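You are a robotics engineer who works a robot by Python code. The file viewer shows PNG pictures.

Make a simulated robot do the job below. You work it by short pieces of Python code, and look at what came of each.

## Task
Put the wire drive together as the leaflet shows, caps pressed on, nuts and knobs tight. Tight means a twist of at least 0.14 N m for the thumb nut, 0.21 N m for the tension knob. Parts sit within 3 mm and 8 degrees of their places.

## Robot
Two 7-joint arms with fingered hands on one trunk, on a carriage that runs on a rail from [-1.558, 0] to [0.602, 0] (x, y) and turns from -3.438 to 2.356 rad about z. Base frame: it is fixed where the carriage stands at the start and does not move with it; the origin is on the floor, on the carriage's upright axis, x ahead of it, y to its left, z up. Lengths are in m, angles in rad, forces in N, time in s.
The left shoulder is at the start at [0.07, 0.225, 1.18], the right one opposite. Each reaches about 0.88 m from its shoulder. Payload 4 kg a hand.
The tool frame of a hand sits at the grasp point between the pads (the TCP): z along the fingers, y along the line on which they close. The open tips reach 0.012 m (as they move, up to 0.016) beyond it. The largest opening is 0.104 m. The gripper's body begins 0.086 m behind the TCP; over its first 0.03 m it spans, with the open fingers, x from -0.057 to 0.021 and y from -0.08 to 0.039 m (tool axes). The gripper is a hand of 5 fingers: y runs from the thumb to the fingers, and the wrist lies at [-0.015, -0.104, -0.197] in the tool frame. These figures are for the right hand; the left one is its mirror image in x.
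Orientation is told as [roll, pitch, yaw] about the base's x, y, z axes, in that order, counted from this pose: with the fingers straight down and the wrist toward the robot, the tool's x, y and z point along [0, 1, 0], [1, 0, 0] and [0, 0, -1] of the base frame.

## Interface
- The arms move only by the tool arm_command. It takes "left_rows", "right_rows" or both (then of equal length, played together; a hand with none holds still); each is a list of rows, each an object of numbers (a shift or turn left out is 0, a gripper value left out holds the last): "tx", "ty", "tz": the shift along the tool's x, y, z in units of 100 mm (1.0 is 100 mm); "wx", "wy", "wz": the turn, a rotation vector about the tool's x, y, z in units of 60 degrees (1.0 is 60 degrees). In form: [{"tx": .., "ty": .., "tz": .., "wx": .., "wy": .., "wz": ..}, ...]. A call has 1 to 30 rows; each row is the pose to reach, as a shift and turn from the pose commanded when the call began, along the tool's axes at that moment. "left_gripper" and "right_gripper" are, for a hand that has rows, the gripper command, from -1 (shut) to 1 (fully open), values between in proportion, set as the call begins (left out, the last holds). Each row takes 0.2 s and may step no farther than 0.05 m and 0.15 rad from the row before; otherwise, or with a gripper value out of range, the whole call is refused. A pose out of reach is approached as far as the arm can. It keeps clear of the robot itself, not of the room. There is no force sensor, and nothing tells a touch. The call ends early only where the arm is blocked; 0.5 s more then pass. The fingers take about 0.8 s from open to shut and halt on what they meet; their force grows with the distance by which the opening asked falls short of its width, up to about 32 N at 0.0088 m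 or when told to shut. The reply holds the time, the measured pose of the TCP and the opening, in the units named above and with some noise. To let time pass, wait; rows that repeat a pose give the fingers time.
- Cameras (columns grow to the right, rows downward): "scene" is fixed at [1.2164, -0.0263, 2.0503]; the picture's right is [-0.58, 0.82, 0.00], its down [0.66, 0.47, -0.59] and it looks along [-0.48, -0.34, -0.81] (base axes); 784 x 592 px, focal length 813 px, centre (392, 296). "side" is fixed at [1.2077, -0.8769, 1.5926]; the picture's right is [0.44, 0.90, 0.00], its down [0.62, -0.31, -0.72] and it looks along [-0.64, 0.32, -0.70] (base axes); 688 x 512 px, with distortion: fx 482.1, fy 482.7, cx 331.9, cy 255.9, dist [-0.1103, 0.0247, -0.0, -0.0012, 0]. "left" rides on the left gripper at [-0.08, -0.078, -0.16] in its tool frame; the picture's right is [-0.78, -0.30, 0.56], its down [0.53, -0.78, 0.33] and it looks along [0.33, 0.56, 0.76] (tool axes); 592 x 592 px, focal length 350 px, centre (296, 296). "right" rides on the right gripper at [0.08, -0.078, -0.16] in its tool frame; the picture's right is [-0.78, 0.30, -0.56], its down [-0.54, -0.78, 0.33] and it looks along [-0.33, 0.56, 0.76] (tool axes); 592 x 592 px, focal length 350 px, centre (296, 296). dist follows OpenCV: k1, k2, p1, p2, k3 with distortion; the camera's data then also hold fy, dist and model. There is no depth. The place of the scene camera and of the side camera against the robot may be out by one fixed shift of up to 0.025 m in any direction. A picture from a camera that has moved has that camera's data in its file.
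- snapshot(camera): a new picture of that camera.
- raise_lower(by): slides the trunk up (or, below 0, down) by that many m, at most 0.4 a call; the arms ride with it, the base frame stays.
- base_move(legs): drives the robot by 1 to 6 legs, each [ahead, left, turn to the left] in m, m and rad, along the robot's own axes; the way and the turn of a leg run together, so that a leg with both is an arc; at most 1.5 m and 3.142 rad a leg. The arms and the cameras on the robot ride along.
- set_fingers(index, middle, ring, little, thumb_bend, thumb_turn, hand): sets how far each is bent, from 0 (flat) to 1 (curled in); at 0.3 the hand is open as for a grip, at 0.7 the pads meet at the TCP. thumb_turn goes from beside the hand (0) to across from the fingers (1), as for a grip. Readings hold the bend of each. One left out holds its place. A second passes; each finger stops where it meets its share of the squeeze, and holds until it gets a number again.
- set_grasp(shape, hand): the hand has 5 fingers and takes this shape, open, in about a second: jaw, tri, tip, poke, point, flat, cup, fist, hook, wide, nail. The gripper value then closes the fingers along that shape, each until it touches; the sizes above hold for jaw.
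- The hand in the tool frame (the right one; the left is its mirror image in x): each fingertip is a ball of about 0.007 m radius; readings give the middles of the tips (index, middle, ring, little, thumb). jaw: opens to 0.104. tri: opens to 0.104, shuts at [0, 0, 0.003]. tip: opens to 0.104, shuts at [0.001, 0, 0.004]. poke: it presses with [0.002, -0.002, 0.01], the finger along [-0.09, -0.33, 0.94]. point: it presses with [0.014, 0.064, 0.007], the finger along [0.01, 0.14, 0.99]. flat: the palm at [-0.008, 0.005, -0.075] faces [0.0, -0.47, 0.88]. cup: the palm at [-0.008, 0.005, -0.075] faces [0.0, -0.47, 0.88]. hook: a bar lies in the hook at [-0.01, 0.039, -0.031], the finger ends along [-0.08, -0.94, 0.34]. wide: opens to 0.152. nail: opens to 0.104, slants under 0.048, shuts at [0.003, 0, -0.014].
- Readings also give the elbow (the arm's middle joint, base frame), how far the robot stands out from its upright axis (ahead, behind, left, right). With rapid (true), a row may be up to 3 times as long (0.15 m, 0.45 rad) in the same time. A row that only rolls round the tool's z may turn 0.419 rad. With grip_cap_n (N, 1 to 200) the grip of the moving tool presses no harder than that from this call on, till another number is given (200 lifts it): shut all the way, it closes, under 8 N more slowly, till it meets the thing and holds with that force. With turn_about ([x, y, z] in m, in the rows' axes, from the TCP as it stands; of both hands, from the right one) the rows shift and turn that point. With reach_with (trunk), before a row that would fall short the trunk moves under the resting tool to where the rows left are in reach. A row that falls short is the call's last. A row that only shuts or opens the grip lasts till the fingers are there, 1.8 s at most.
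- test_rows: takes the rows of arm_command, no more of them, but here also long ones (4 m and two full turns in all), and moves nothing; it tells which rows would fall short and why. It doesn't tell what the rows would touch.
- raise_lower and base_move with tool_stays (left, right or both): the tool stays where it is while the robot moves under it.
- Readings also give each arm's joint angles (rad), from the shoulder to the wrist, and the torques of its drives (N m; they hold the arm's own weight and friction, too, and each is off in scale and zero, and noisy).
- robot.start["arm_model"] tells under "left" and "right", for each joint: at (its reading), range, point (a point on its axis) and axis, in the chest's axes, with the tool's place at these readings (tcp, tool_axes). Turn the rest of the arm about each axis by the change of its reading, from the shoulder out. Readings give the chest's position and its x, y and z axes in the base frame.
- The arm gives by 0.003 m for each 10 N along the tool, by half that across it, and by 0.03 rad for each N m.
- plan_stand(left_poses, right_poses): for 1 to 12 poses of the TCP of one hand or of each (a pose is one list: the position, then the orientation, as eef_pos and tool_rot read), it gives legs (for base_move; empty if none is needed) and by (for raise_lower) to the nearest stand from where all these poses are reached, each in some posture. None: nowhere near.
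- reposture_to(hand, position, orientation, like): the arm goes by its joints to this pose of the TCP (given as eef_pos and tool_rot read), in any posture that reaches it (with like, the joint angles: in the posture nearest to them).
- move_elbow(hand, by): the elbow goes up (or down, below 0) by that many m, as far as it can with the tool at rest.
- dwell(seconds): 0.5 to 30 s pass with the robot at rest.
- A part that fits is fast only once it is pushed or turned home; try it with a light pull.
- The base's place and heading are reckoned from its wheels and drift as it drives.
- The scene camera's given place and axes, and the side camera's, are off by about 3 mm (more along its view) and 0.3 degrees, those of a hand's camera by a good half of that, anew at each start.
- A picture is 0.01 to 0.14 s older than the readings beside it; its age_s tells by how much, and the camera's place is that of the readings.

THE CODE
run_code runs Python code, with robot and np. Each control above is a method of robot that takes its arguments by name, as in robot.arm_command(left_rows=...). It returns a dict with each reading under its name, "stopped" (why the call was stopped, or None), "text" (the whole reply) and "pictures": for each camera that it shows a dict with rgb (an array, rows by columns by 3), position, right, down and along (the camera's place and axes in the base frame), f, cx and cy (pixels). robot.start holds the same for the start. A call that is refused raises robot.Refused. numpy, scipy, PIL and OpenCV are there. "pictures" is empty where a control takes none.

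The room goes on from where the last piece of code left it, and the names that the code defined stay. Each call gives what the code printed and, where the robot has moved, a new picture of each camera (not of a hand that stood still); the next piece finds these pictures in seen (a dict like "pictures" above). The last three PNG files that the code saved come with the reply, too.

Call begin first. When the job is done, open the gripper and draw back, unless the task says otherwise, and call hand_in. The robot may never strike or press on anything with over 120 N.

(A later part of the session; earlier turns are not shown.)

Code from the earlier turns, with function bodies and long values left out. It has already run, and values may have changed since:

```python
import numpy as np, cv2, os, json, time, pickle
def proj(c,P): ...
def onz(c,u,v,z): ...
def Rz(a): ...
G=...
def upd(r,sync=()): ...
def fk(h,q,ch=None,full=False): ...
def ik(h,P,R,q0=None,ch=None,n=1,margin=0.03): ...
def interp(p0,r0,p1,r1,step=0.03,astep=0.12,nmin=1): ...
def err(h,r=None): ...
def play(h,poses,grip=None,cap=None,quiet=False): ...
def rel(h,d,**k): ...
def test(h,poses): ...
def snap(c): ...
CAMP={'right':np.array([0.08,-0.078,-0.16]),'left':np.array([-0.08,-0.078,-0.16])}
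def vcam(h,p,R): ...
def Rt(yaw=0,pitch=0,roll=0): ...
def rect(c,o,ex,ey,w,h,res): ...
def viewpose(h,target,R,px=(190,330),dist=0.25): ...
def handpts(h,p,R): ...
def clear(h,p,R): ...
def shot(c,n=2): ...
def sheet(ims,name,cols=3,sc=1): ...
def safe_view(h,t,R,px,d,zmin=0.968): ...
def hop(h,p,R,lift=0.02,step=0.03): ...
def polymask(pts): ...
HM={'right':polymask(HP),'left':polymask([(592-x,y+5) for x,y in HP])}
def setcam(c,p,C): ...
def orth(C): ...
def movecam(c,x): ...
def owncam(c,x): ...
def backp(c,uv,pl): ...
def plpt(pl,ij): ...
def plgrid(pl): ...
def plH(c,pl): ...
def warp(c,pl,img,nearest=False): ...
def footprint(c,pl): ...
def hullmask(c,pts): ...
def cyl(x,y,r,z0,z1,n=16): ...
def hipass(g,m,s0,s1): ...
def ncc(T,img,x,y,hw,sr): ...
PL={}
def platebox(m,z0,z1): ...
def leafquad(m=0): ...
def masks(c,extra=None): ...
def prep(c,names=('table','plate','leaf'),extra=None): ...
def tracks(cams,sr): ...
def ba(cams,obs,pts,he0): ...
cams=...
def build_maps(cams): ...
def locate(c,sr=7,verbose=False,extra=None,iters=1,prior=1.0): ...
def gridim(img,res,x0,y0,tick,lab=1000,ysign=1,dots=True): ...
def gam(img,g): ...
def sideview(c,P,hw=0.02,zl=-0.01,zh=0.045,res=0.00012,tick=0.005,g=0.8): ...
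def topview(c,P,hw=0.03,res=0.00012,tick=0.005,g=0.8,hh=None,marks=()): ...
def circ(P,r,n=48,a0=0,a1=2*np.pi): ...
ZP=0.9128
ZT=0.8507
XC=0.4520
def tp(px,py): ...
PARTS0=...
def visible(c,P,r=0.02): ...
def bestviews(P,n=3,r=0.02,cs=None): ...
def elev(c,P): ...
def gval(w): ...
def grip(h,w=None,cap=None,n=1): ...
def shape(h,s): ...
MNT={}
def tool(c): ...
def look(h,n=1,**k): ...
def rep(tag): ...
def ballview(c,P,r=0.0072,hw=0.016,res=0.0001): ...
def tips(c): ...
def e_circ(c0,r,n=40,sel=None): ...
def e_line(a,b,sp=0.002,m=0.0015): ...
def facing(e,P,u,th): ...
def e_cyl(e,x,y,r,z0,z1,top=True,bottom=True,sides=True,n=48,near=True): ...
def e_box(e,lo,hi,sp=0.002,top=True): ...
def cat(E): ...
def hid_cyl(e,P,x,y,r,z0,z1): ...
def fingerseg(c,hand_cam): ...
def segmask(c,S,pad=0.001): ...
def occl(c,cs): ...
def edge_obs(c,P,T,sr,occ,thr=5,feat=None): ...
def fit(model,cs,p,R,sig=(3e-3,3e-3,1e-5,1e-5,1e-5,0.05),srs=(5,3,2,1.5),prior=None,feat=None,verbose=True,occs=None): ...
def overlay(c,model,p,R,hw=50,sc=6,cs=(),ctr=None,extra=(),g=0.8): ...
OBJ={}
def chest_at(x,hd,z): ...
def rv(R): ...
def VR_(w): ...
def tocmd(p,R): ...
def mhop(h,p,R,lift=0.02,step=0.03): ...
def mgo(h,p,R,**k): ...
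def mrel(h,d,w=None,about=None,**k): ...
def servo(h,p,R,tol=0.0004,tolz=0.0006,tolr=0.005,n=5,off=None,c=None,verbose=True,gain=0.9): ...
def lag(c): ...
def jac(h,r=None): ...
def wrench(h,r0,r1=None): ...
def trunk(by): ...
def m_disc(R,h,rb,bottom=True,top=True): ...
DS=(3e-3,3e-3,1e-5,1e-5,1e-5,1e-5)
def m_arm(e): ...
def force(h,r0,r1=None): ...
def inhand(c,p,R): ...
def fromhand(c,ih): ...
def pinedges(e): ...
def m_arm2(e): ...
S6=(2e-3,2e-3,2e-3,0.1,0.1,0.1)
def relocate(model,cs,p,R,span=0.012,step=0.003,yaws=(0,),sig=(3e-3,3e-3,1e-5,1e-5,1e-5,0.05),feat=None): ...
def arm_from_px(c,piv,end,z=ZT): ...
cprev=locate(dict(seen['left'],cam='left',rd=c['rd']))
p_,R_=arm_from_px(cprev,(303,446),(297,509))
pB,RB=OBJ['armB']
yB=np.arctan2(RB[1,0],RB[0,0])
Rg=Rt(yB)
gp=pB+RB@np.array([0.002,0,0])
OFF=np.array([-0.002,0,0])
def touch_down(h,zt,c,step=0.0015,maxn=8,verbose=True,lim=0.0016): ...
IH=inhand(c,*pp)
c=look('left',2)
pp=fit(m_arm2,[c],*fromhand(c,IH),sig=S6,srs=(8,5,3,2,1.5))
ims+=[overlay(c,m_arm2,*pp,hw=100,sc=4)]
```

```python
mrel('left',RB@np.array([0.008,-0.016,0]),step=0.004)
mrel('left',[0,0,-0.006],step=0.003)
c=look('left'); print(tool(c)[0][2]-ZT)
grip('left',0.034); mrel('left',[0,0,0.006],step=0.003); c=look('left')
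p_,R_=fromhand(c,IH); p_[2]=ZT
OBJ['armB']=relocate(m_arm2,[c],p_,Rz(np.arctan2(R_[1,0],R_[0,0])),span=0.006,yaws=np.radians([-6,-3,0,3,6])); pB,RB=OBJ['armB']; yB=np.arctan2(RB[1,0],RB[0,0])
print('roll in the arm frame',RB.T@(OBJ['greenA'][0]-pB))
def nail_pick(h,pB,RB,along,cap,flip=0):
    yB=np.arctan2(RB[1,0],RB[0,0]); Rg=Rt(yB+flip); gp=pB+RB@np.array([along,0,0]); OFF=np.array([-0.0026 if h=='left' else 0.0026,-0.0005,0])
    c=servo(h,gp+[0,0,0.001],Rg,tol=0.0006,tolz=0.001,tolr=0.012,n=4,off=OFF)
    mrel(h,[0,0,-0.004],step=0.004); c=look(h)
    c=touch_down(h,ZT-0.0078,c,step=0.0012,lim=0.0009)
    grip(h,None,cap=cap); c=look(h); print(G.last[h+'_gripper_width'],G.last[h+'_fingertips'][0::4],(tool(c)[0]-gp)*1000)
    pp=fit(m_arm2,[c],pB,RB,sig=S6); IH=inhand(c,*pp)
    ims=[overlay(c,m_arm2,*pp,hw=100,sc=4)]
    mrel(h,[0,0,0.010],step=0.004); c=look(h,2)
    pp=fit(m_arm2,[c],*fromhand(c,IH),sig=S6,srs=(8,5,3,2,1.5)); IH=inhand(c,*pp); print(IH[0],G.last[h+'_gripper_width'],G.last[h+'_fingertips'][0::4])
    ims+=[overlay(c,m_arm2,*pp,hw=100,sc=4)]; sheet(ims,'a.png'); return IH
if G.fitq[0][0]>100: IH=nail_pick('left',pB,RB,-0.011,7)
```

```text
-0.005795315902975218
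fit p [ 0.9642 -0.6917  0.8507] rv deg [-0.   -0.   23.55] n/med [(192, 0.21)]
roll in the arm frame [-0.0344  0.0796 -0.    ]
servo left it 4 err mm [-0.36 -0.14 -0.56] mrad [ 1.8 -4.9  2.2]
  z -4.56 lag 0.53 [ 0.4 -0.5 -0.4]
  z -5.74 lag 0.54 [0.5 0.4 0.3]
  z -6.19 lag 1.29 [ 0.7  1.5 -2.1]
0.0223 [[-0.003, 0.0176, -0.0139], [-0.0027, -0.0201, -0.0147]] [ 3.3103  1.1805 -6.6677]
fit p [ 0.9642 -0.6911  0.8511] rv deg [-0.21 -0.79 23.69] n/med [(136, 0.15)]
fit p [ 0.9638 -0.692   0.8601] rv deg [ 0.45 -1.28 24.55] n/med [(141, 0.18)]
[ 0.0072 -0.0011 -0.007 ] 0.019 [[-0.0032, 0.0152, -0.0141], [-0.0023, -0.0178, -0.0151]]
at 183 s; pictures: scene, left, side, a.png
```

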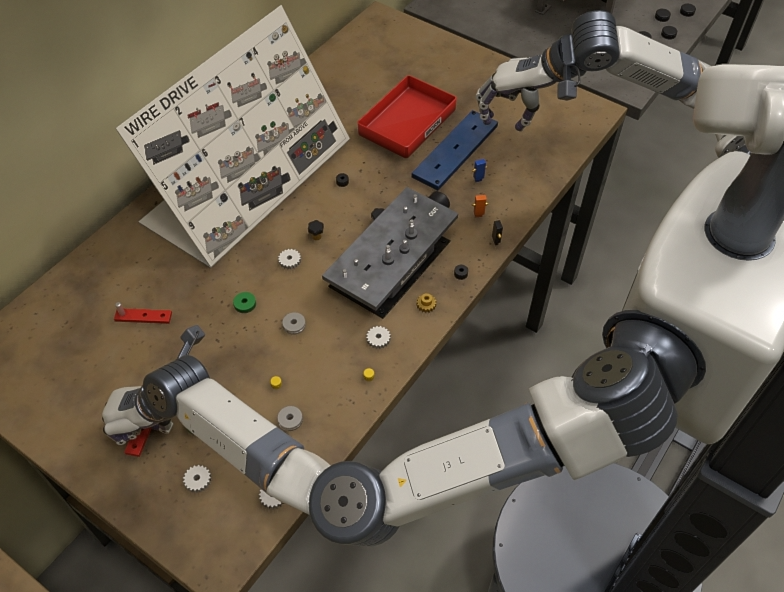

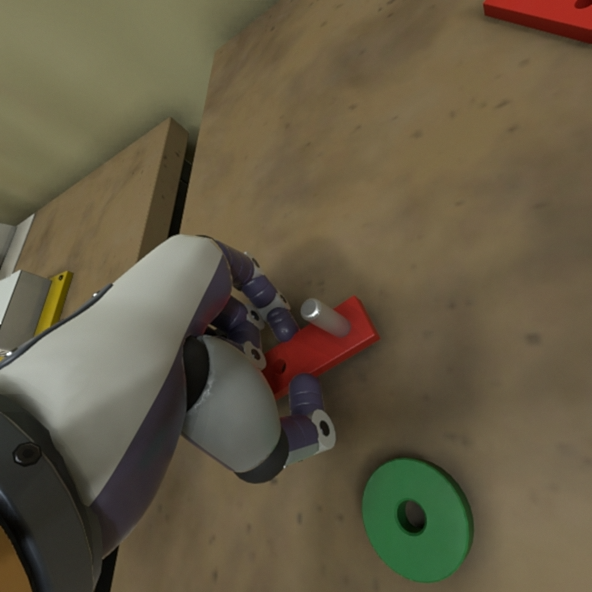

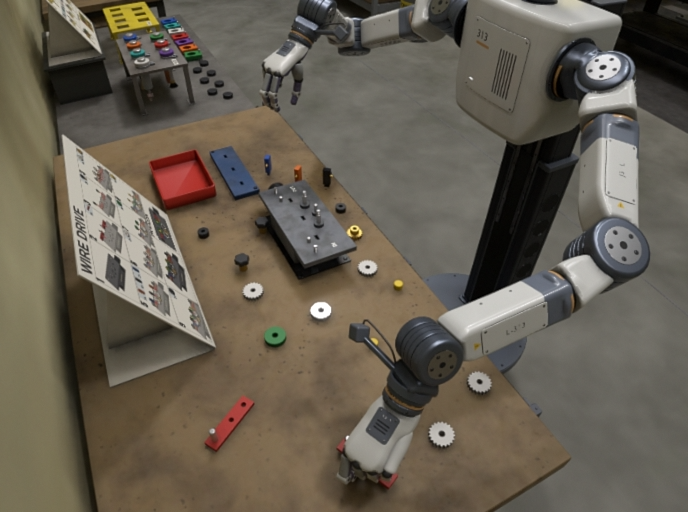

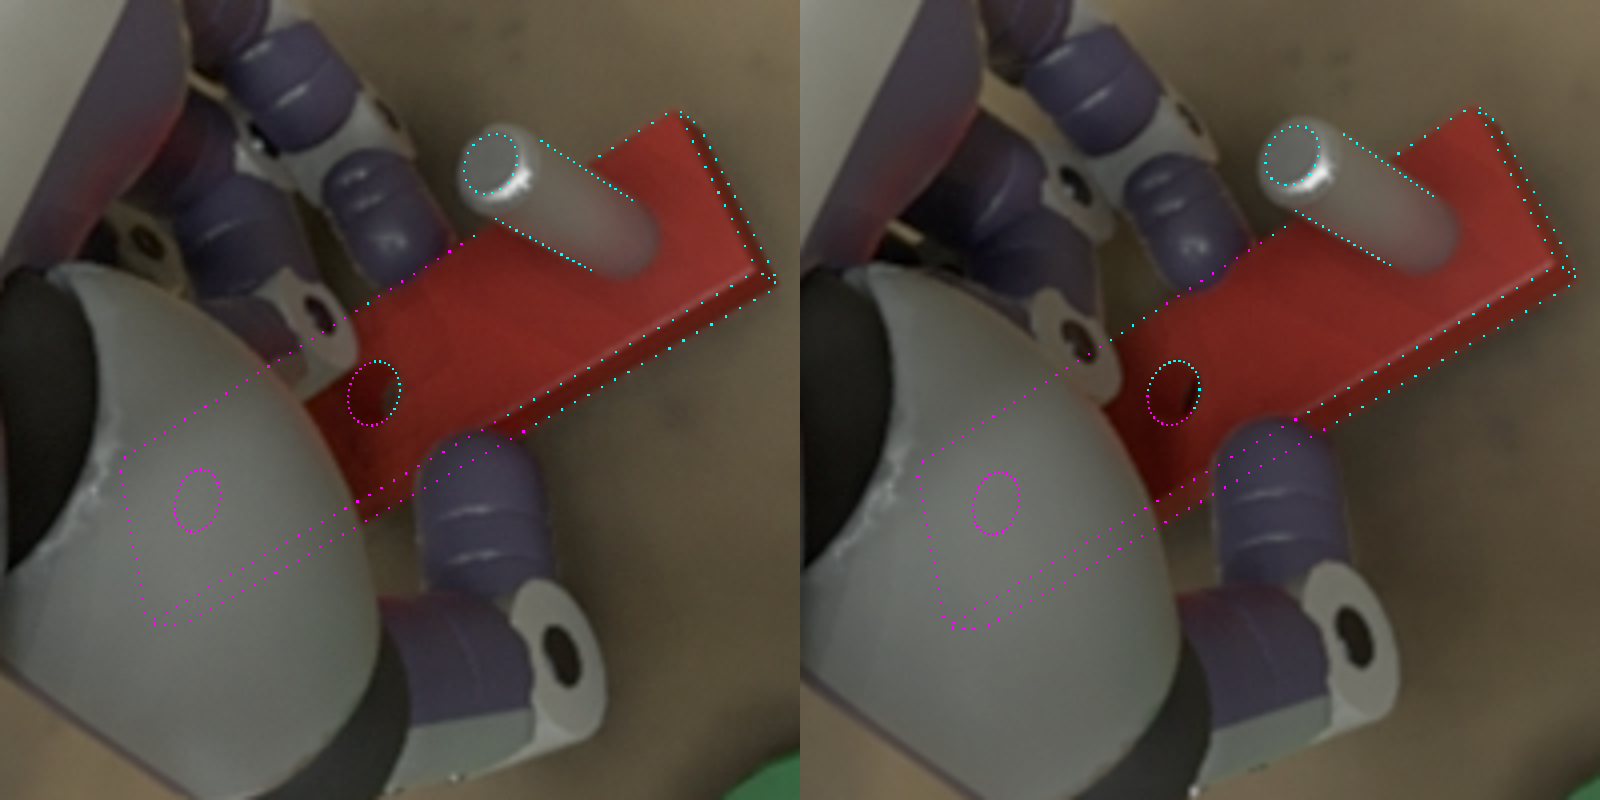

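```python
lib12 = r'''
def bodyseg(h,p,R,rd=None,q=None):
    rd=rd or G.last; s=1 if h=='right' else -1
    fake=dict(cam=h,rd=rd); C=R@MNT[h][1]; fake=setcam(fake,p+R@MNT[h][0],C)
    S=fingerseg(fake,fake); W=np.array([-0.015*s,-0.104,-0.197])
    L=[(np.array([x*s,0.026,-0.086]),np.array([x*0.6*s-0.006*s,-0.05,-0.135]),0.019) for x in(0.006,-0.018,-0.04)]
    L+=[(np.array([-0.015*s,-0.055,-0.135]),W,0.04),(W,W+1e-4,0.06),(CAMP[h]+[0,-0.008,-0.012],CAMP[h]+[0,-0.008,-0.0121],0.028),(CAMP[h]+[0,-0.008,-0.012],W,0.012)]
    S+=[(p+R@a,p+R@b,r) for a,b,r in L]
    if q is not None:
        pts=fk(h,q,None,True)[2]@G.Tw[0].T+G.Tw[1]; S+=[(p+R@W,pts[3],0.055),(pts[3],pts[1],0.06)]
    return S
def spheres(S,n=5):
    P=np.concatenate([a+(b-a)*np.linspace(0,1,n if np.linalg.norm(b-a)<0.1 else 12)[:,None] for a,b,r in S])
    r=np.concatenate([np.full(n if np.linalg.norm(b-a)<0.1 else 12,r) for a,b,r in S]); return P,r
def envclear(P,r):
    d=P[:,2]-r-(ZT+0.055)
    dp=np.linalg.norm(np.maximum(np.abs(P-[XC-0.02,-0.567,ZP])-[0.15,0.058,0.047],0),axis=1)-r
    n=np.cross(PL['leaf']['ex'],PL['leaf']['ey']); n=n*np.sign(n[2]); dl=(P-PL['leaf']['o'])@n-r
    dl=np.where((P[:,0]>0.18)&(P[:,0]<0.71),dl,1)
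    return min(d.min(),dp.min(),dl.min()-0.01)
def sdist(A,B): return (np.linalg.norm(A[0][:,None]-B[0][None],axis=2)-A[1][:,None]-B[1][None]).min()
def blocked(e,T,A):
    out=[]
    for t in T:
        d=e-t; L=np.linalg.norm(d); d=d/L; s=np.clip((A[0]-t)@d,0,L)
        out.append((np.linalg.norm(A[0]-t-s[:,None]*d,axis=1)<A[1]).any())
    return np.array(out)
def find_observer(h,T,works,n=4000,seed=0,elr=(15,55),azr=(-180,180),top=3,gap=0.03,dr=(0.17,0.30),wantaz=None,rd=None):
    "pose of hand h whose camera sees the points T while the other hand stands at the poses works"
    o='left' if h=='right' else 'right'; rs=np.random.RandomState(seed); T=np.array(T); t=T.mean(0); s=1 if h=='right' else -1
    qo=[ik(o,*tocmd(*w))[0][1] for w in works]
    As=[spheres(bodyseg(o,*w,q=q,rd=rd),9) for w,q in zip(works,qo)]; A=(np.concatenate([a[0][::2] for a in As]),np.concatenate([a[1][::2] for a in As]))
    vo=works[0][0]+works[0][1]@CAMP[o]-t; vo/=np.linalg.norm(vo); cand=[]
    loc=spheres(bodyseg(h,np.zeros(3),np.eye(3)),3); HMd=cv2.dilate((HM[h]|polymask([(250,280),(330,280),(330,450),(250,450)] if h=='right' else [(262,280),(342,280),(342,450),(262,450)])).astype(np.uint8),np.ones((25,25),np.uint8))>0
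    for i in range(n*5):
        R=Rt(s*rs.uniform(-0.5,1.9),rs.uniform(-0.2,0.8),rs.uniform(-0.7,0.7)); px=rs.uniform(70,520,2)
        if HMd[int(px[1]),int(px[0])]: continue
        dist=rs.uniform(*dr); p=viewpose(h,t,R,px,dist); e=p+R@CAMP[h]; v=(e-t)/dist
        el=np.degrees(np.arcsin(v[2])); az=np.degrees(np.arctan2(v[1],v[0]))
        if not(elr[0]<el<elr[1] and azr[0]<az<azr[1]): continue
        P=p+loc[0]@R.T
        if envclear(P,loc[1])<0.012: continue
        uv=proj(vcam(h,p,R),T)
        if uv.min()<35 or uv.max()>556 or HMd[uv[:,1].astype(int),uv[:,0].astype(int)].any(): continue
        if sdist((P,loc[1]),A)<gap: continue
        b=blocked(e,T,As[0]).mean(); ang=np.degrees(np.arccos(v@vo))
        cand.append((dist/0.2+3*b+max(0,60-ang)/40+0.1*np.linalg.norm(rv(R@Rt(s*0.5,0.2).T))+(0 if wantaz is None else abs((az-wantaz+180)%360-180)/60),p,R,dist,el,az,ang,b,px))
    cand.sort(key=lambda x:x[0]); out=[]
    for cd in cand[:40]:
        e,q=ik(h,*tocmd(cd[1],cd[2]),margin=0.12)[0]
        if e>0.003 or q[3]<0.5: continue
        B=spheres(bodyseg(h,cd[1],cd[2],q=q),3)
        if sdist(B,A)<gap*0.8 or envclear(*B)<0.01: continue
        print('obs score %.2f dist %.3f el %.0f az %.0f ang %.0f blk %.2f'%(cd[0],*cd[3:8]),cd[8].round(),cd[1],q.round(2)); out.append(cd[1:3])
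        if len(out)>=top: break
    if not out: print('no observer',len(cand))
    return out
'''
open('lib12.py','w').write(lib12); exec(lib12)
upd(robot.dwell(seconds=4)); c=look('left',2)
pp=fit(m_arm2,[c],*fromhand(c,IH),sig=S6); IH=inhand(c,*pp); print(IH[0],G.last['left_gripper_width'],G.last['left_fingertips'][0::4])
YA=-0.591
tgt=np.array([XC+0.0757,YA,ZP+0.02]); Rw=IH[1].T; pw=tgt-Rw@IH[0]
Tpts=[tgt+[x,y,0.007] for x in(0,0.032,0.043) for y in(-0.005,0.005,0.012)]+[tgt+[0.032,0,-0.015]]
t0=time.time(); OB=find_observer('right',Tpts,[(pw,Rw),(pw+[0,0,0.05],Rw),(pw+[0,0,-0.02],Rw)],top=5); print(time.time()-t0)
```

```text
fit p [ 0.9634 -0.6923  0.8603] rv deg [ 0.45 -1.26 24.58] n/med [(141, 0.16)]
[ 0.0072 -0.0011 -0.007 ] 0.019 [[-0.0032, 0.0152, -0.0141], [-0.0023, -0.0178, -0.0151]]
obs score 1.98 dist 0.226 el 22 az -172 ang 43 blk 0.10 [104.  83.] [ 0.4826 -0.7405  0.9605] [ 1.1   0.11 -0.62  0.65  1.69 -1.12 -1.74]
obs score 2.18 dist 0.271 el 15 az -180 ang 44 blk 0.10 [ 72. 110.] [ 0.429  -0.7268  0.9972] [ 0.92  0.32 -0.6   0.97  1.98 -1.   -1.86]
obs score 2.23 dist 0.251 el 23 az 179 ang 37 blk 0.10 [103. 165.] [ 0.4579 -0.7107  0.9721] [ 0.95  0.2  -0.5   0.92  1.64 -1.14 -1.5 ]
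obs score 2.27 dist 0.268 el 20 az 179 ang 39 blk 0.10 [215.  71.] [ 0.4154 -0.7126  0.9367] [ 1.02  0.31 -0.74  0.96  1.57 -1.11 -1.47]
obs score 2.30 dist 0.299 el 18 az -177 ang 44 blk 0.10 [104. 124.] [ 0.3991 -0.724   0.9462] [ 1.03  0.23 -0.5   0.67  1.72 -1.24 -1.53]
14.168603658676147
at 187 s; pictures: scene, side
```

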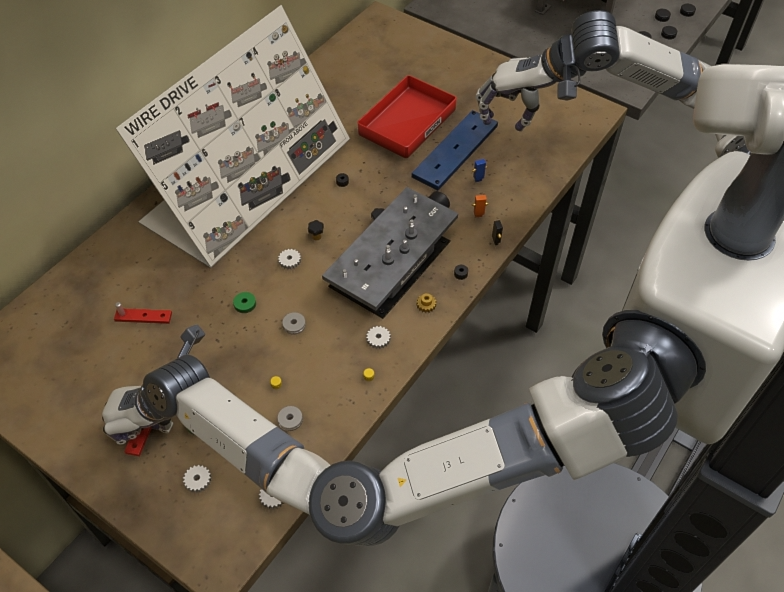

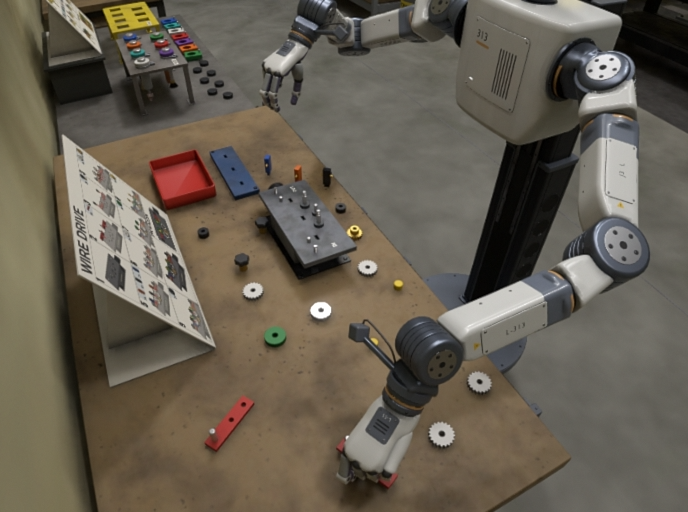

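```python
lib13 = r'''
def cur(h):
    p,R=G.cmd[h]; return G.Tw[0]@p+G.Tw[1],G.Tw[0]@R
def travel(h,p,R,step=0.03,astep=0.12,need=0.008,gap=0.02,lifts=(0,0.02,0.04,0.07,0.1,0.14)):
    "free move with a checked path (map frame)"
    o='left' if h=='right' else 'right'; A=spheres(bodyseg(o,*cur(o),q=G.last[o+'_joint angles']),5); loc=spheres(bodyseg(h,np.zeros(3),np.eye(3)),3)
    p0,R_=cur(h); p=np.array(p,float); ends=min(envclear(p0+loc[0]@R_.T,loc[1]),envclear(p+loc[0]@R.T,loc[1]))
    for lift in lifts:
        n=max(3,int(np.ceil((np.linalg.norm(p-p0)+2.2*lift)/step)))
        a=interp(p0,R_,p,R,step,astep,n); a=[(pp+np.array([0,0,lift*np.sin(np.pi*(i+1)/len(a))]),rr) for i,(pp,rr) in enumerate(a)]
        ec=min(envclear(pp+loc[0]@rr.T,loc[1]) for pp,rr in a); sd=min(sdist((pp+loc[0]@rr.T,loc[1]),A) for pp,rr in a)
        if ec>=min(need,ends-0.0005) and sd>=gap: break
    else: raise RuntimeError('no clear path %.3f %.3f'%(ec,sd))
    a=[tocmd(*x) for x in a]; tx=test(h,a[::max(1,len(a)//12)]+[a[-1]])
    if not tx.startswith('every row'): raise RuntimeError(tx)
    r=play(h,a)
    if not G.ok: raise RuntimeError('move fell short')
    return r
def look2(h,n=1,no=None):
    o='left' if h=='right' else 'right'; a=shot(h,n); b=shot(o,no or n)
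    a0=dict(a); b0=dict(b)
    a=locate(a0,extra=segmask(a0,bodyseg(o,*cur(o)),0.004)); b=locate(b0,extra=segmask(b0,bodyseg(h,*cur(h)),0.004)); return a,b
'''
open('lib13.py','w').write(lib13); exec(lib13)
travel('right',*OB[0]); print(err('right'))
mrel('left',[0,0,0.06],step=0.008)
mrel('left',[0,0,0.07],step=0.015)
c=look('left'); pp=fit(m_arm2,[c],*fromhand(c,IH),sig=S6); IH=inhand(c,*pp); print(IH[0],G.last['left_gripper_width'])
Rw=IH[1].T; pw=tgt-Rw@IH[0]
travel('left',pw+[0,0,0.05],Rw,step=0.02,astep=0.06)
mgo('left',pw+[0,0,0.012],Rw,step=0.008)
cl,cr=look2('left',2)
pp=fit(m_arm2,[cl],*fromhand(cl,IH),sig=S6); pp=fit(m_arm2,[cl,cr],*pp,sig=S6); IH=inhand(cl,*pp); print(IH[0],G.last['left_gripper_width'])
EX=[circ([XC+0.0757,YA,ZP+0.012],0.003,16),circ([XC+0.1077,YA,ZP+0.0155],0.003,16)]
sheet([overlay(c,m_arm2,*pp,hw=80,sc=5,cs=(cl,cr),extra=EX) for c in(cl,cr)],'a.png')
```

```text
(array([ 0.0003, -0.0003, -0.0001]), array([-0.0016, -0.0033, -0.0044]))
fit p [ 0.9623 -0.6917  0.9891] rv deg [-0.41 -1.36 25.86] n/med [(146, 0.18)]
[ 0.0074 -0.0013 -0.0058] 0.0185
fit p [ 0.5281 -0.5914  0.9457] rv deg [ 0.3  -0.42 -1.42] n/med [(151, 0.21)]
fit p [ 0.5279 -0.5911  0.9463] rv deg [ 0.8  -0.1  -1.58] n/med [(151, 0.22), (179, 0.23)]
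[ 0.0073 -0.0015 -0.007 ] 0.0185
at 200 s; pictures: scene, right, left, side, a.png
```

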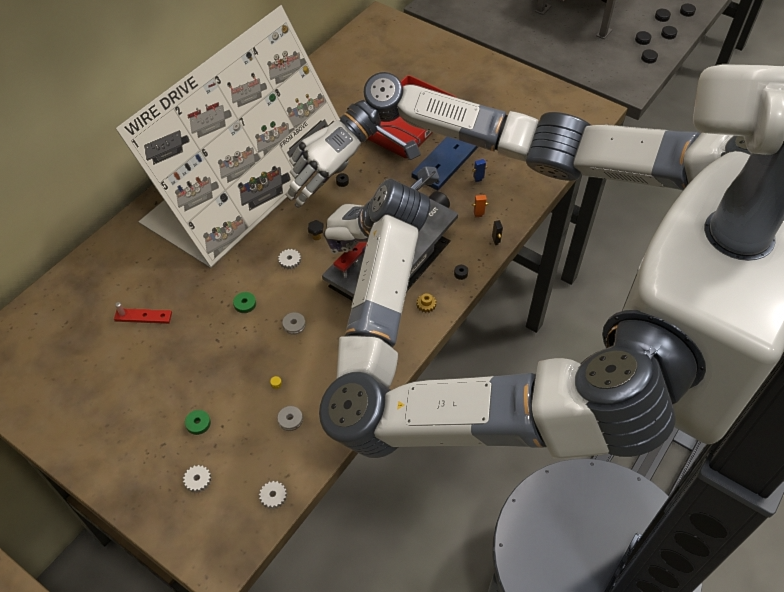

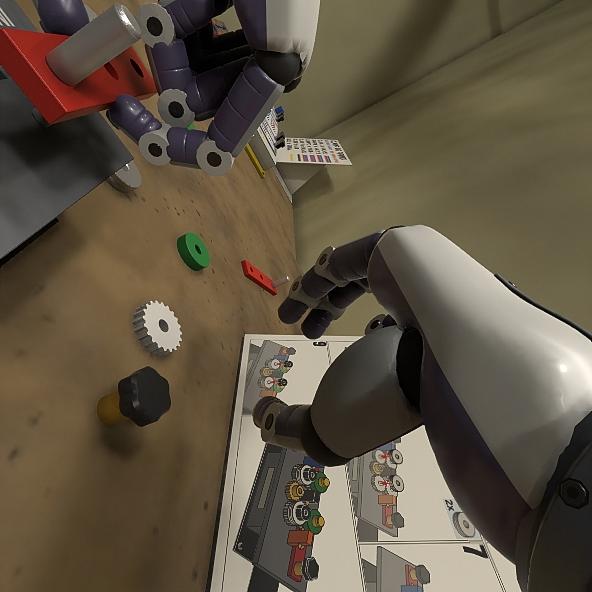

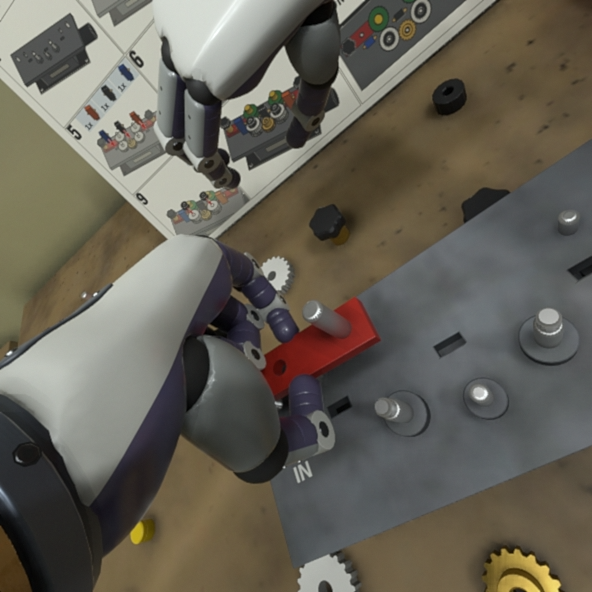

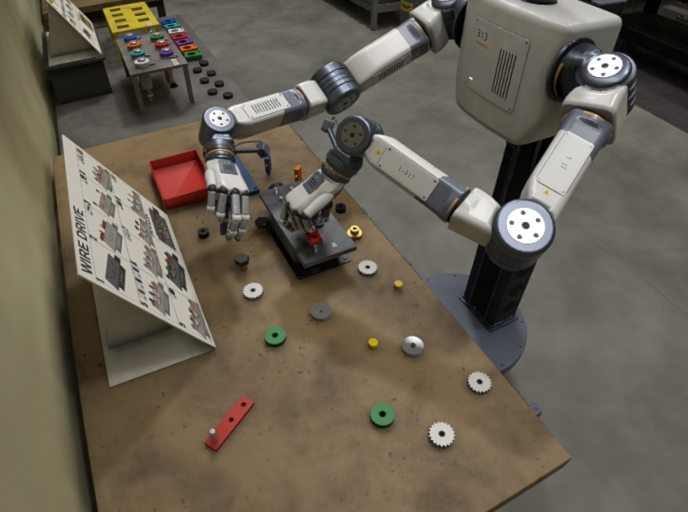

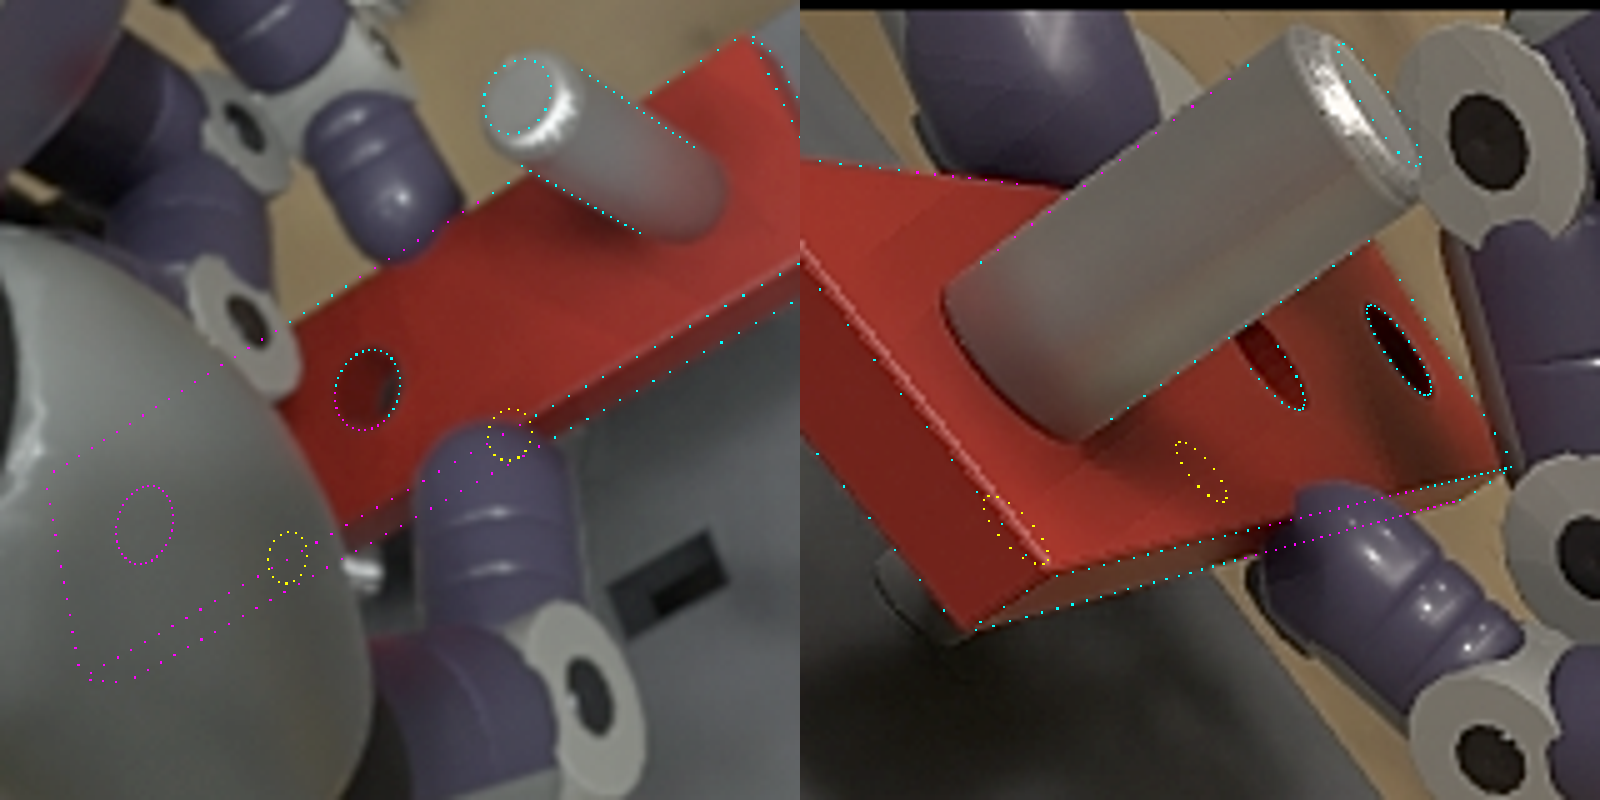

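```python
def m_pin(r,h,rt,z0=0.0005):
    return lambda e: cat(e_cyl(e,0,0,r,z0,h-0.002,top=False,bottom=True,n=24)+[e_circ((0,0,h),rt,16)])
def m_shaft(e):
    P,T=cat(e_cyl(e,0,0,0.0109,0,0.007,n=40)); k=~hid_cyl(e,P,0,0,0.006,0.007,0.039)
    return cat([(P[k],T[k])]+e_cyl(e,0,0,0.005,0.008,0.027,top=False,bottom=False)+[e_circ((0,0,0.0385),0.003,16)])
def m_pshaft(e):
    P,T=cat(e_cyl(e,0,0,0.0089,0,0.007,n=40)); k=~hid_cyl(e,P,0,0,0.005,0.007,0.026)
    return cat([(P[k],T[k])]+e_cyl(e,0,0,0.004,0.008,0.023,top=False,bottom=False))
def m_slot(e): return cat([e_line((a*0.0075,-0.0035,0),(a*0.0075,0.0035,0),0.0007,0.001) for a in(-1,1)]+[e_line((-0.0075,a*0.0035,0),(0.0075,a*0.0035,0),0.001,0.001) for a in(-1,1)])
PIN={}; ims=[]
for k,m,u,y in [('studI',m_pin(0.0039,0.0155,0.003),0.1077,-0.591),('studO',m_pin(0.0039,0.0155,0.003),-0.1077,-0.591),('pivI',m_pin(0.004,0.012,0.0025),0.0757,-0.591),('pivO',m_pin(0.004,0.012,0.0025),-0.0757,-0.591),
   ('shI',m_shaft,0.0359,-0.5506),('shO',m_shaft,-0.0359,-0.5506),('pin',m_pshaft,0,-0.5404),('slI',m_slot,0.0697,-0.5705),('slC',m_slot,0,-0.5705),('slO',m_slot,-0.0697,-0.5705)]:
    P=np.array([XC+u,y,ZP]); vs=bestviews(P+[0,0,0.008],10,0.012); cs=[cams[i] for i in vs]; occs=[HM[c['cam']] for c in cs]
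    p_,_=fit(m,cs,P,np.eye(3),sig=DS,srs=(2,1.5,1.2),occs=occs,verbose=False); PIN[k]=p_; print(k,len(cs),((p_-[XC,-0.5705,ZP])*1000).round(2),np.round(np.median([b for a,b in G.fitq]),2))
    ims+=[overlay(c,m,p_,np.eye(3),hw=22,sc=7,ctr=p_+[0,0,0.008]) for c in cs[:2]]
sheet(ims,'a.png',cols=5)
```

```text
studI 10 [107.83 -20.62   0.  ] 0.26
studO 10 [-107.82  -20.87    0.  ] 0.22
pivI 10 [ 75.63 -20.2   -0.  ] 0.27
pivO 10 [-75.83 -20.4   -0.  ] 0.34
shI 10 [35.92 20.12  0.  ] 0.25
shO 10 [-35.91  20.07   0.  ] 0.29
pin 10 [ 0.08 30.18  0.  ] 0.29
slI 10 [69.68  0.11 -0.  ] 0.16
slC 10 [-0.11  0.11 -0.  ] 0.16
slO 10 [-69.88  -0.03  -0.  ] 0.21
at 200 s; pictures: a.png
```

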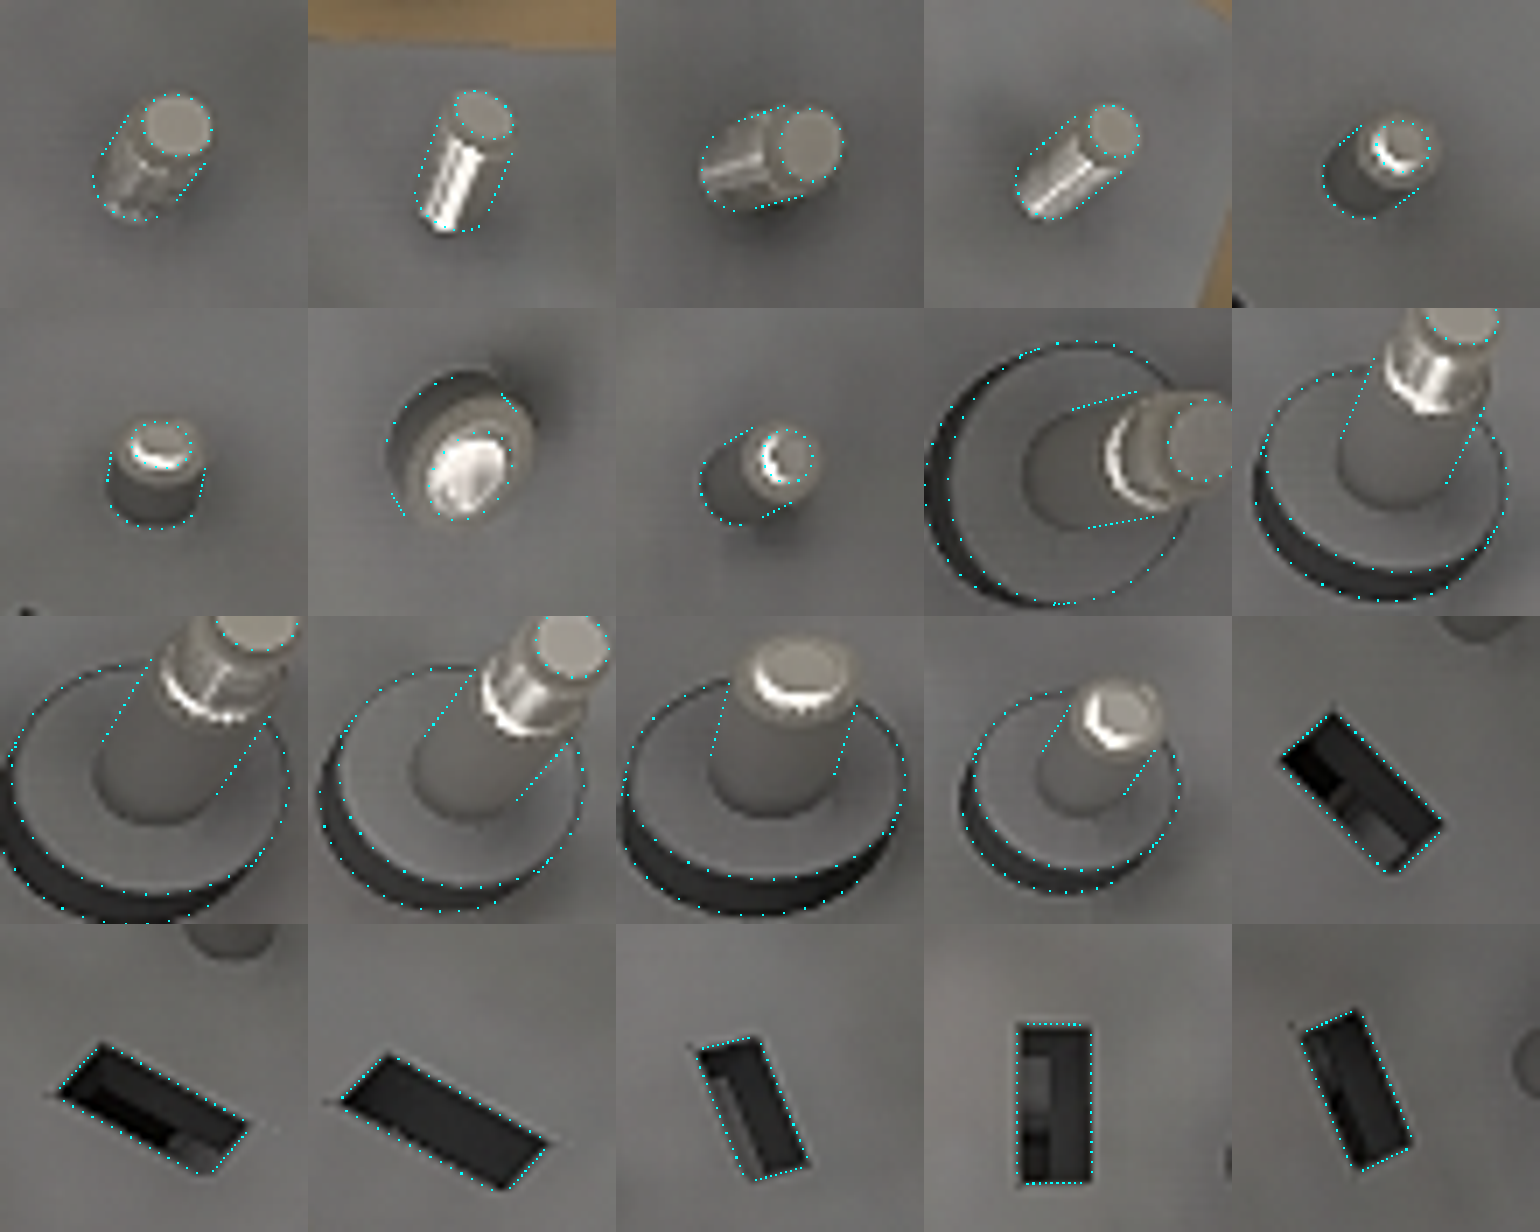

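```python
lib14 = r'''
def PP(u,v,z=0): return np.array([XC+u/1000,-0.5705+v/1000,ZP+z/1000])
def loc3(p): return ((np.array(p)-PP(0,0))*1000).round(2)
def see(h,model,n=1,two=True,sig=(2e-3,2e-3,2e-3,0.1,0.1,0.1),srs=(4,2.5,1.5),verbose=False):
    "pose of the held part; keeps G.IH (part in the tool frame)"
    cs=list(look2(h,n)) if two else [look(h,n)]
    pp=fit(model,cs,*fromhand(cs[0],G.IH),sig=sig,srs=srs,verbose=verbose); G.IH=inhand(cs[0],*pp); G.cs=cs; G.pp=pp
    return pp
def rot_err(R,Rg,sym):
    if not sym: return rv(Rg@R.T)
    a=np.cross(R[:,2],Rg[:,2]); return a
def align(h,model,pg,Rg,sym=False,tol=0.00025,tolz=0.0008,tolr=0.008,n=6,two=True,pt=np.zeros(3),first=True,**k):
    "move the hand till the held part's point pt stands at pg, with the axes Rg"
    for i in range(n+1):
        p,R=see(h,model,two=two,**k) if (i or first) else G.pp
        q=p+R@pt; e=pg-q; w=rot_err(R,Rg,sym)
        print('  at',loc3(q),'err',(-e*1000).round(2),'deg',np.degrees(-w).round(2),[(a,round(b,2)) for a,b in G.fitq],'w',G.last[h+'_gripper_width'])
        if np.hypot(*e[:2])<tol and abs(e[2])<tolz and np.linalg.norm(w)<tolr: return True
        if i==n or np.linalg.norm(e)>0.025 or np.linalg.norm(w)>0.25 or G.fitq[0][0]<20: return False
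        if np.linalg.norm(w)<tolr*0.6: w=w*0
        if abs(e[2])<tolz*0.5: e[2]=0
        g=1.0 if i==0 or np.linalg.norm(e)>0.0015 else 0.8
        mrel(h,g*(e-np.cross(w,q-tool(G.cs[0])[0])),g*w,step=0.005,astep=0.04)
def show(model,name='a.png',hw=70,sc=6,extra=(),ctr=None,g=0.8):
    sheet([overlay(c,model,*G.pp,hw=hw,sc=sc,cs=G.cs,extra=extra,ctr=ctr,g=g) for c in G.cs],name)
'''
open('lib14.py','w').write(lib14); exec(lib14)
def pinedges(e):
    return e_cyl(e,-0.0398,0,0.005,0.009,0.034,top=False,bottom=False)+[e_circ((-0.0398,0,0.0373),0.0034,20)]
G.IH=IH
ok=align('left',m_arm2,PP(75.77+16,-20.35,19.0),np.eye(3),pt=np.array([0.016,0,0]),tolr=0.006,n=7); print(ok)
show(m_arm2,extra=EX)
```

```text
at [ 91.75 -21.11  33.59] err [-0.02 -0.76 14.59] deg [ 0.51  0.12 -1.56] [(152, 0.32), (182, 0.24)] w 0.0185
  at [ 92.18 -20.65  18.58] err [ 0.41 -0.3  -0.42] deg [ 0.2  -0.1  -0.32] [(150, 0.23), (161, 0.21)] w 0.0185
  at [ 92.71 -20.91  18.31] err [ 0.94 -0.56 -0.69] deg [-0.13  0.14  0.02] [(149, 0.25), (163, 0.18)] w 0.0185
  at [ 92.07 -20.31  18.65] err [ 0.3   0.04 -0.35] deg [-0.14  0.12 -0.02] [(150, 0.25), (164, 0.19)] w 0.0185
  at [ 91.49 -20.63  18.68] err [-0.28 -0.28 -0.32] deg [-0.1   0.13 -0.04] [(149, 0.26), (160, 0.2)] w 0.0185
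  at [ 91.15 -20.87  18.74] err [-0.62 -0.52 -0.26] deg [-0.13  0.1  -0.06] [(149, 0.23), (163, 0.21)] w 0.0185
  at [ 91.46 -20.44  18.76] err [-0.31 -0.09 -0.24] deg [-0.1   0.12 -0.04] [(148, 0.26), (160, 0.19)] w 0.0185
  at [ 91.86 -20.27  18.66] err [ 0.09  0.08 -0.34] deg [-0.12  0.13 -0.05] [(147, 0.26), (165, 0.19)] w 0.0185
True
at 204 s; pictures: scene, left, side, a.png
```

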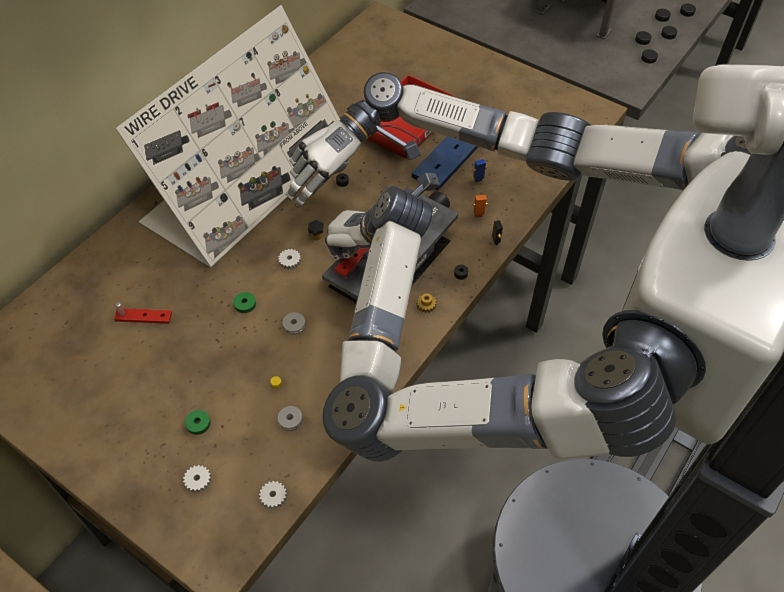

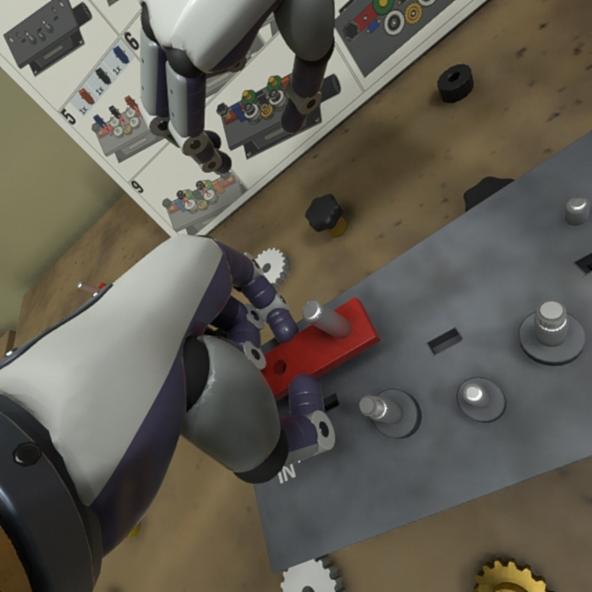

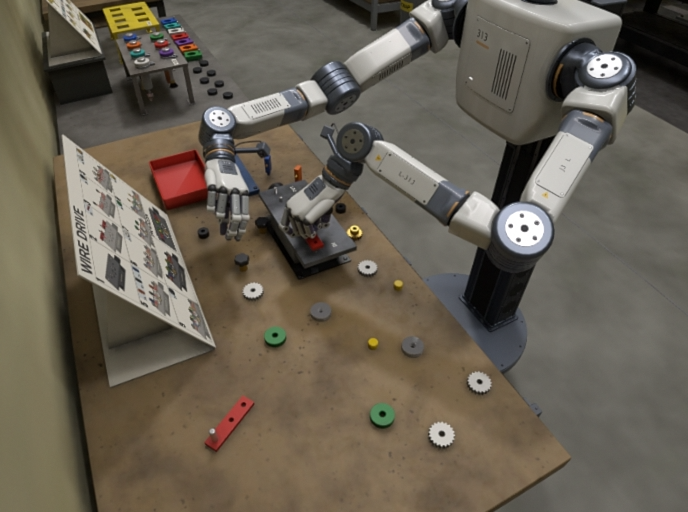

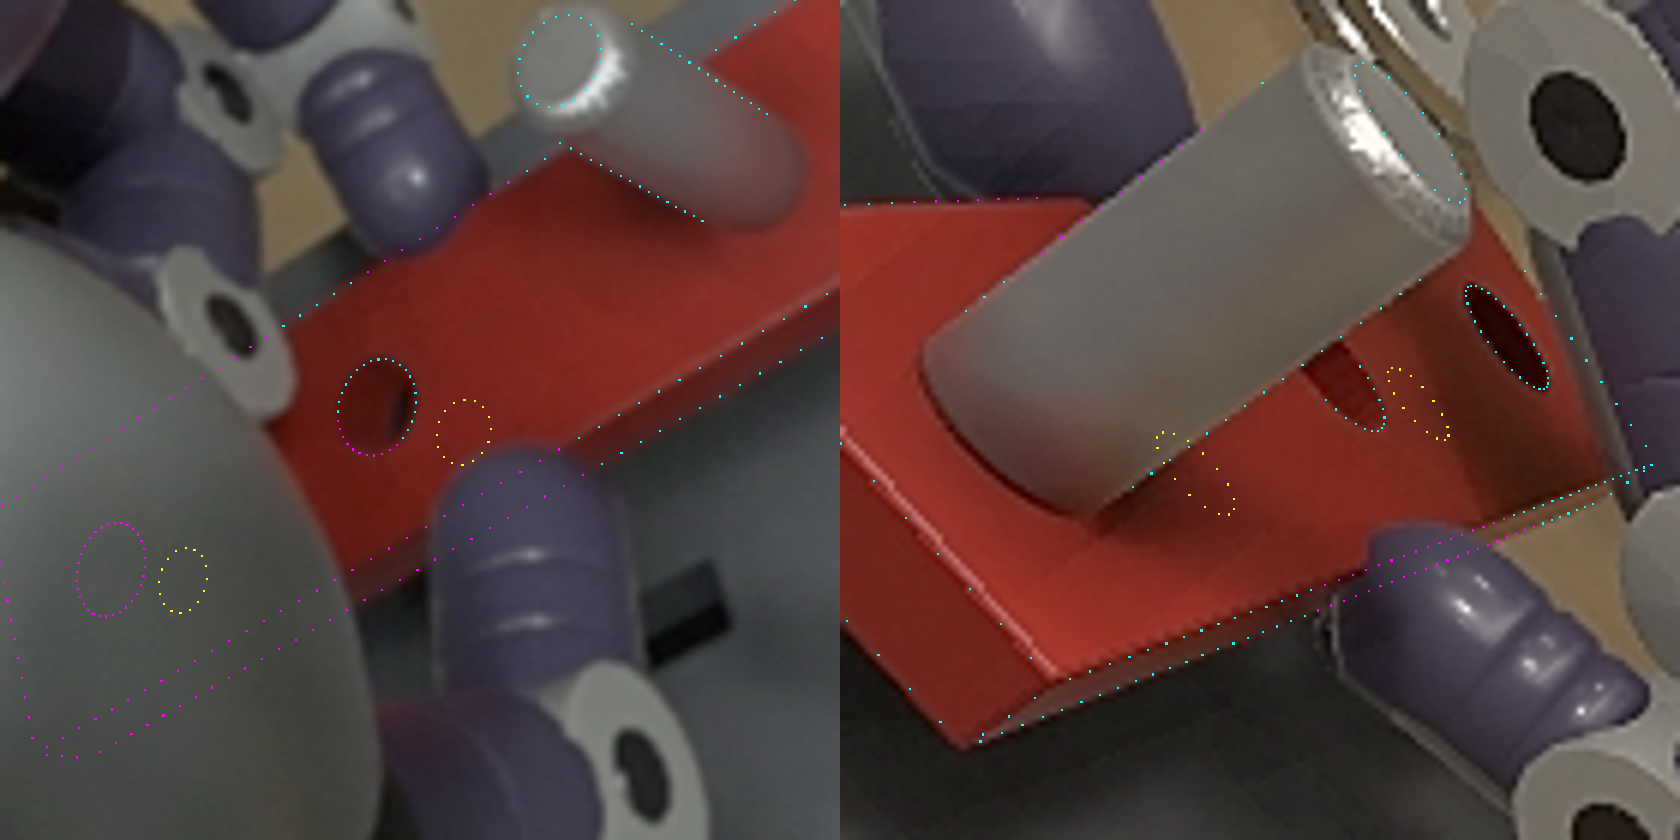

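```python
lib15 = r'''
def mrel(h,d,w=None,hold=1,step=0.03,astep=0.12,**k):
    pc,Rc=G.cmd[h]; d=G.Tw[0].T@np.array(d,float); Rn=Rc
    if w is not None: Rn=VR_(G.Tw[0].T@np.array(w,float))@Rc
    a=interp(pc,Rc,pc+d,Rn,step,astep); return play(h,a+[a[-1]]*hold,**k)
def lower(h,model,pg,Rg,zend,dz=0.002,sym=False,pt=np.zeros(3),two=True,maxtilt=2.5,maxlag=0.0018,gain=0.5,**k):
    "lower the held part toward the height zend (mm over the plate); stops when it tilts or stays behind"
    r0=G.last; p,R=G.pp; z=(p+R@pt)[2]; zc=z; tilt0=np.degrees(np.linalg.norm(rot_err(R,Rg,True)))
    for i in range(30):
        q=p+R@pt; e=pg-q; d=min(dz,zc-(ZP+zend/1000))
        if d<1e-4: return 'down'
        xy=np.clip(gain*e[:2],-0.0004,0.0004)*(np.hypot(*e[:2])>0.00015)
        mrel(h,[xy[0],xy[1],-d],step=0.002); zc-=d
        p,R=see(h,model,two=two,**k); q=p+R@pt; w=rot_err(R,Rg,sym); tilt=np.degrees(np.linalg.norm(rot_err(R,Rg,True)))
        print('  at',loc3(q),'lag %.2f'%((q[2]-zc)*1000),'deg',np.degrees(-w).round(2),[(a,round(b,2)) for a,b in G.fitq],'w',G.last[h+'_gripper_width'],'F',force(h,r0).round(1))
        if tilt>maxtilt+tilt0: return 'tilt'
        if q[2]-zc>maxlag: return 'lag'
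'''
open('lib15.py','w').write(lib15); exec(lib15)
print(lower('left',m_arm2,PP(75.77+16,-20.35,0),np.eye(3),0.5,pt=np.array([0.016,0,0])))
show(m_arm2,extra=EX)
```

```text
at [ 92.03 -20.41  17.71] lag 1.05 deg [-0.2   0.14 -0.03] [(148, 0.27), (161, 0.16)] w 0.0185 F [-0.7 -1.8 -0.8]
  at [ 92.11 -20.57  15.81] lag 1.15 deg [-0.23  0.13 -0.04] [(148, 0.25), (157, 0.15)] w 0.0185 F [-0.9 -0.8  0.1]
  at [ 91.85 -19.72  13.71] lag 1.05 deg [-0.03 -0.28 -0.6 ] [(152, 0.28), (150, 0.16)] w 0.0185 F [-0.4 -0.2  0.3]
  at [ 92.   -20.01  11.28] lag 0.62 deg [ 0.05 -0.1  -0.52] [(152, 0.24), (149, 0.2)] w 0.0185 F [-0.1 -0.1  0.2]
  at [ 92.25 -20.33   8.86] lag 0.20 deg [ 0.23 -0.4  -0.63] [(150, 0.23), (143, 0.24)] w 0.0185 F [-0.9 -0.6 -0.6]
  at [ 91.6  -20.79   7.54] lag 0.88 deg [ 0.47 -0.6  -1.03] [(151, 0.23), (139, 0.31)] w 0.0185 F [-0.9 -1.4 -0.7]
  at [ 91.59 -20.75   5.84] lag 1.18 deg [ 0.44 -0.51 -1.  ] [(152, 0.19), (135, 0.28)] w 0.0185 F [-0.2 -0.4 -0.1]
  at [ 91.59 -20.82   4.18] lag 1.52 deg [ 0.41 -0.39 -0.95] [(149, 0.26), (132, 0.22)] w 0.0185 F [-0.6 -1.3 -0.6]
  at [ 91.65 -20.92   1.66] lag 1.00 deg [ 0.54 -0.44 -1.05] [(148, 0.24), (121, 0.22)] w 0.0185 F [-0.5 -1.6 -0.9]
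  at [ 91.71 -20.6    1.43] lag 0.93 deg [ 0.69 -0.73 -1.39] [(142, 0.22), (119, 0.25)] w 0.0185 F [ 0.4  1.7 -0.1]
down
at 211 s; pictures: scene, left, side, a.png
```

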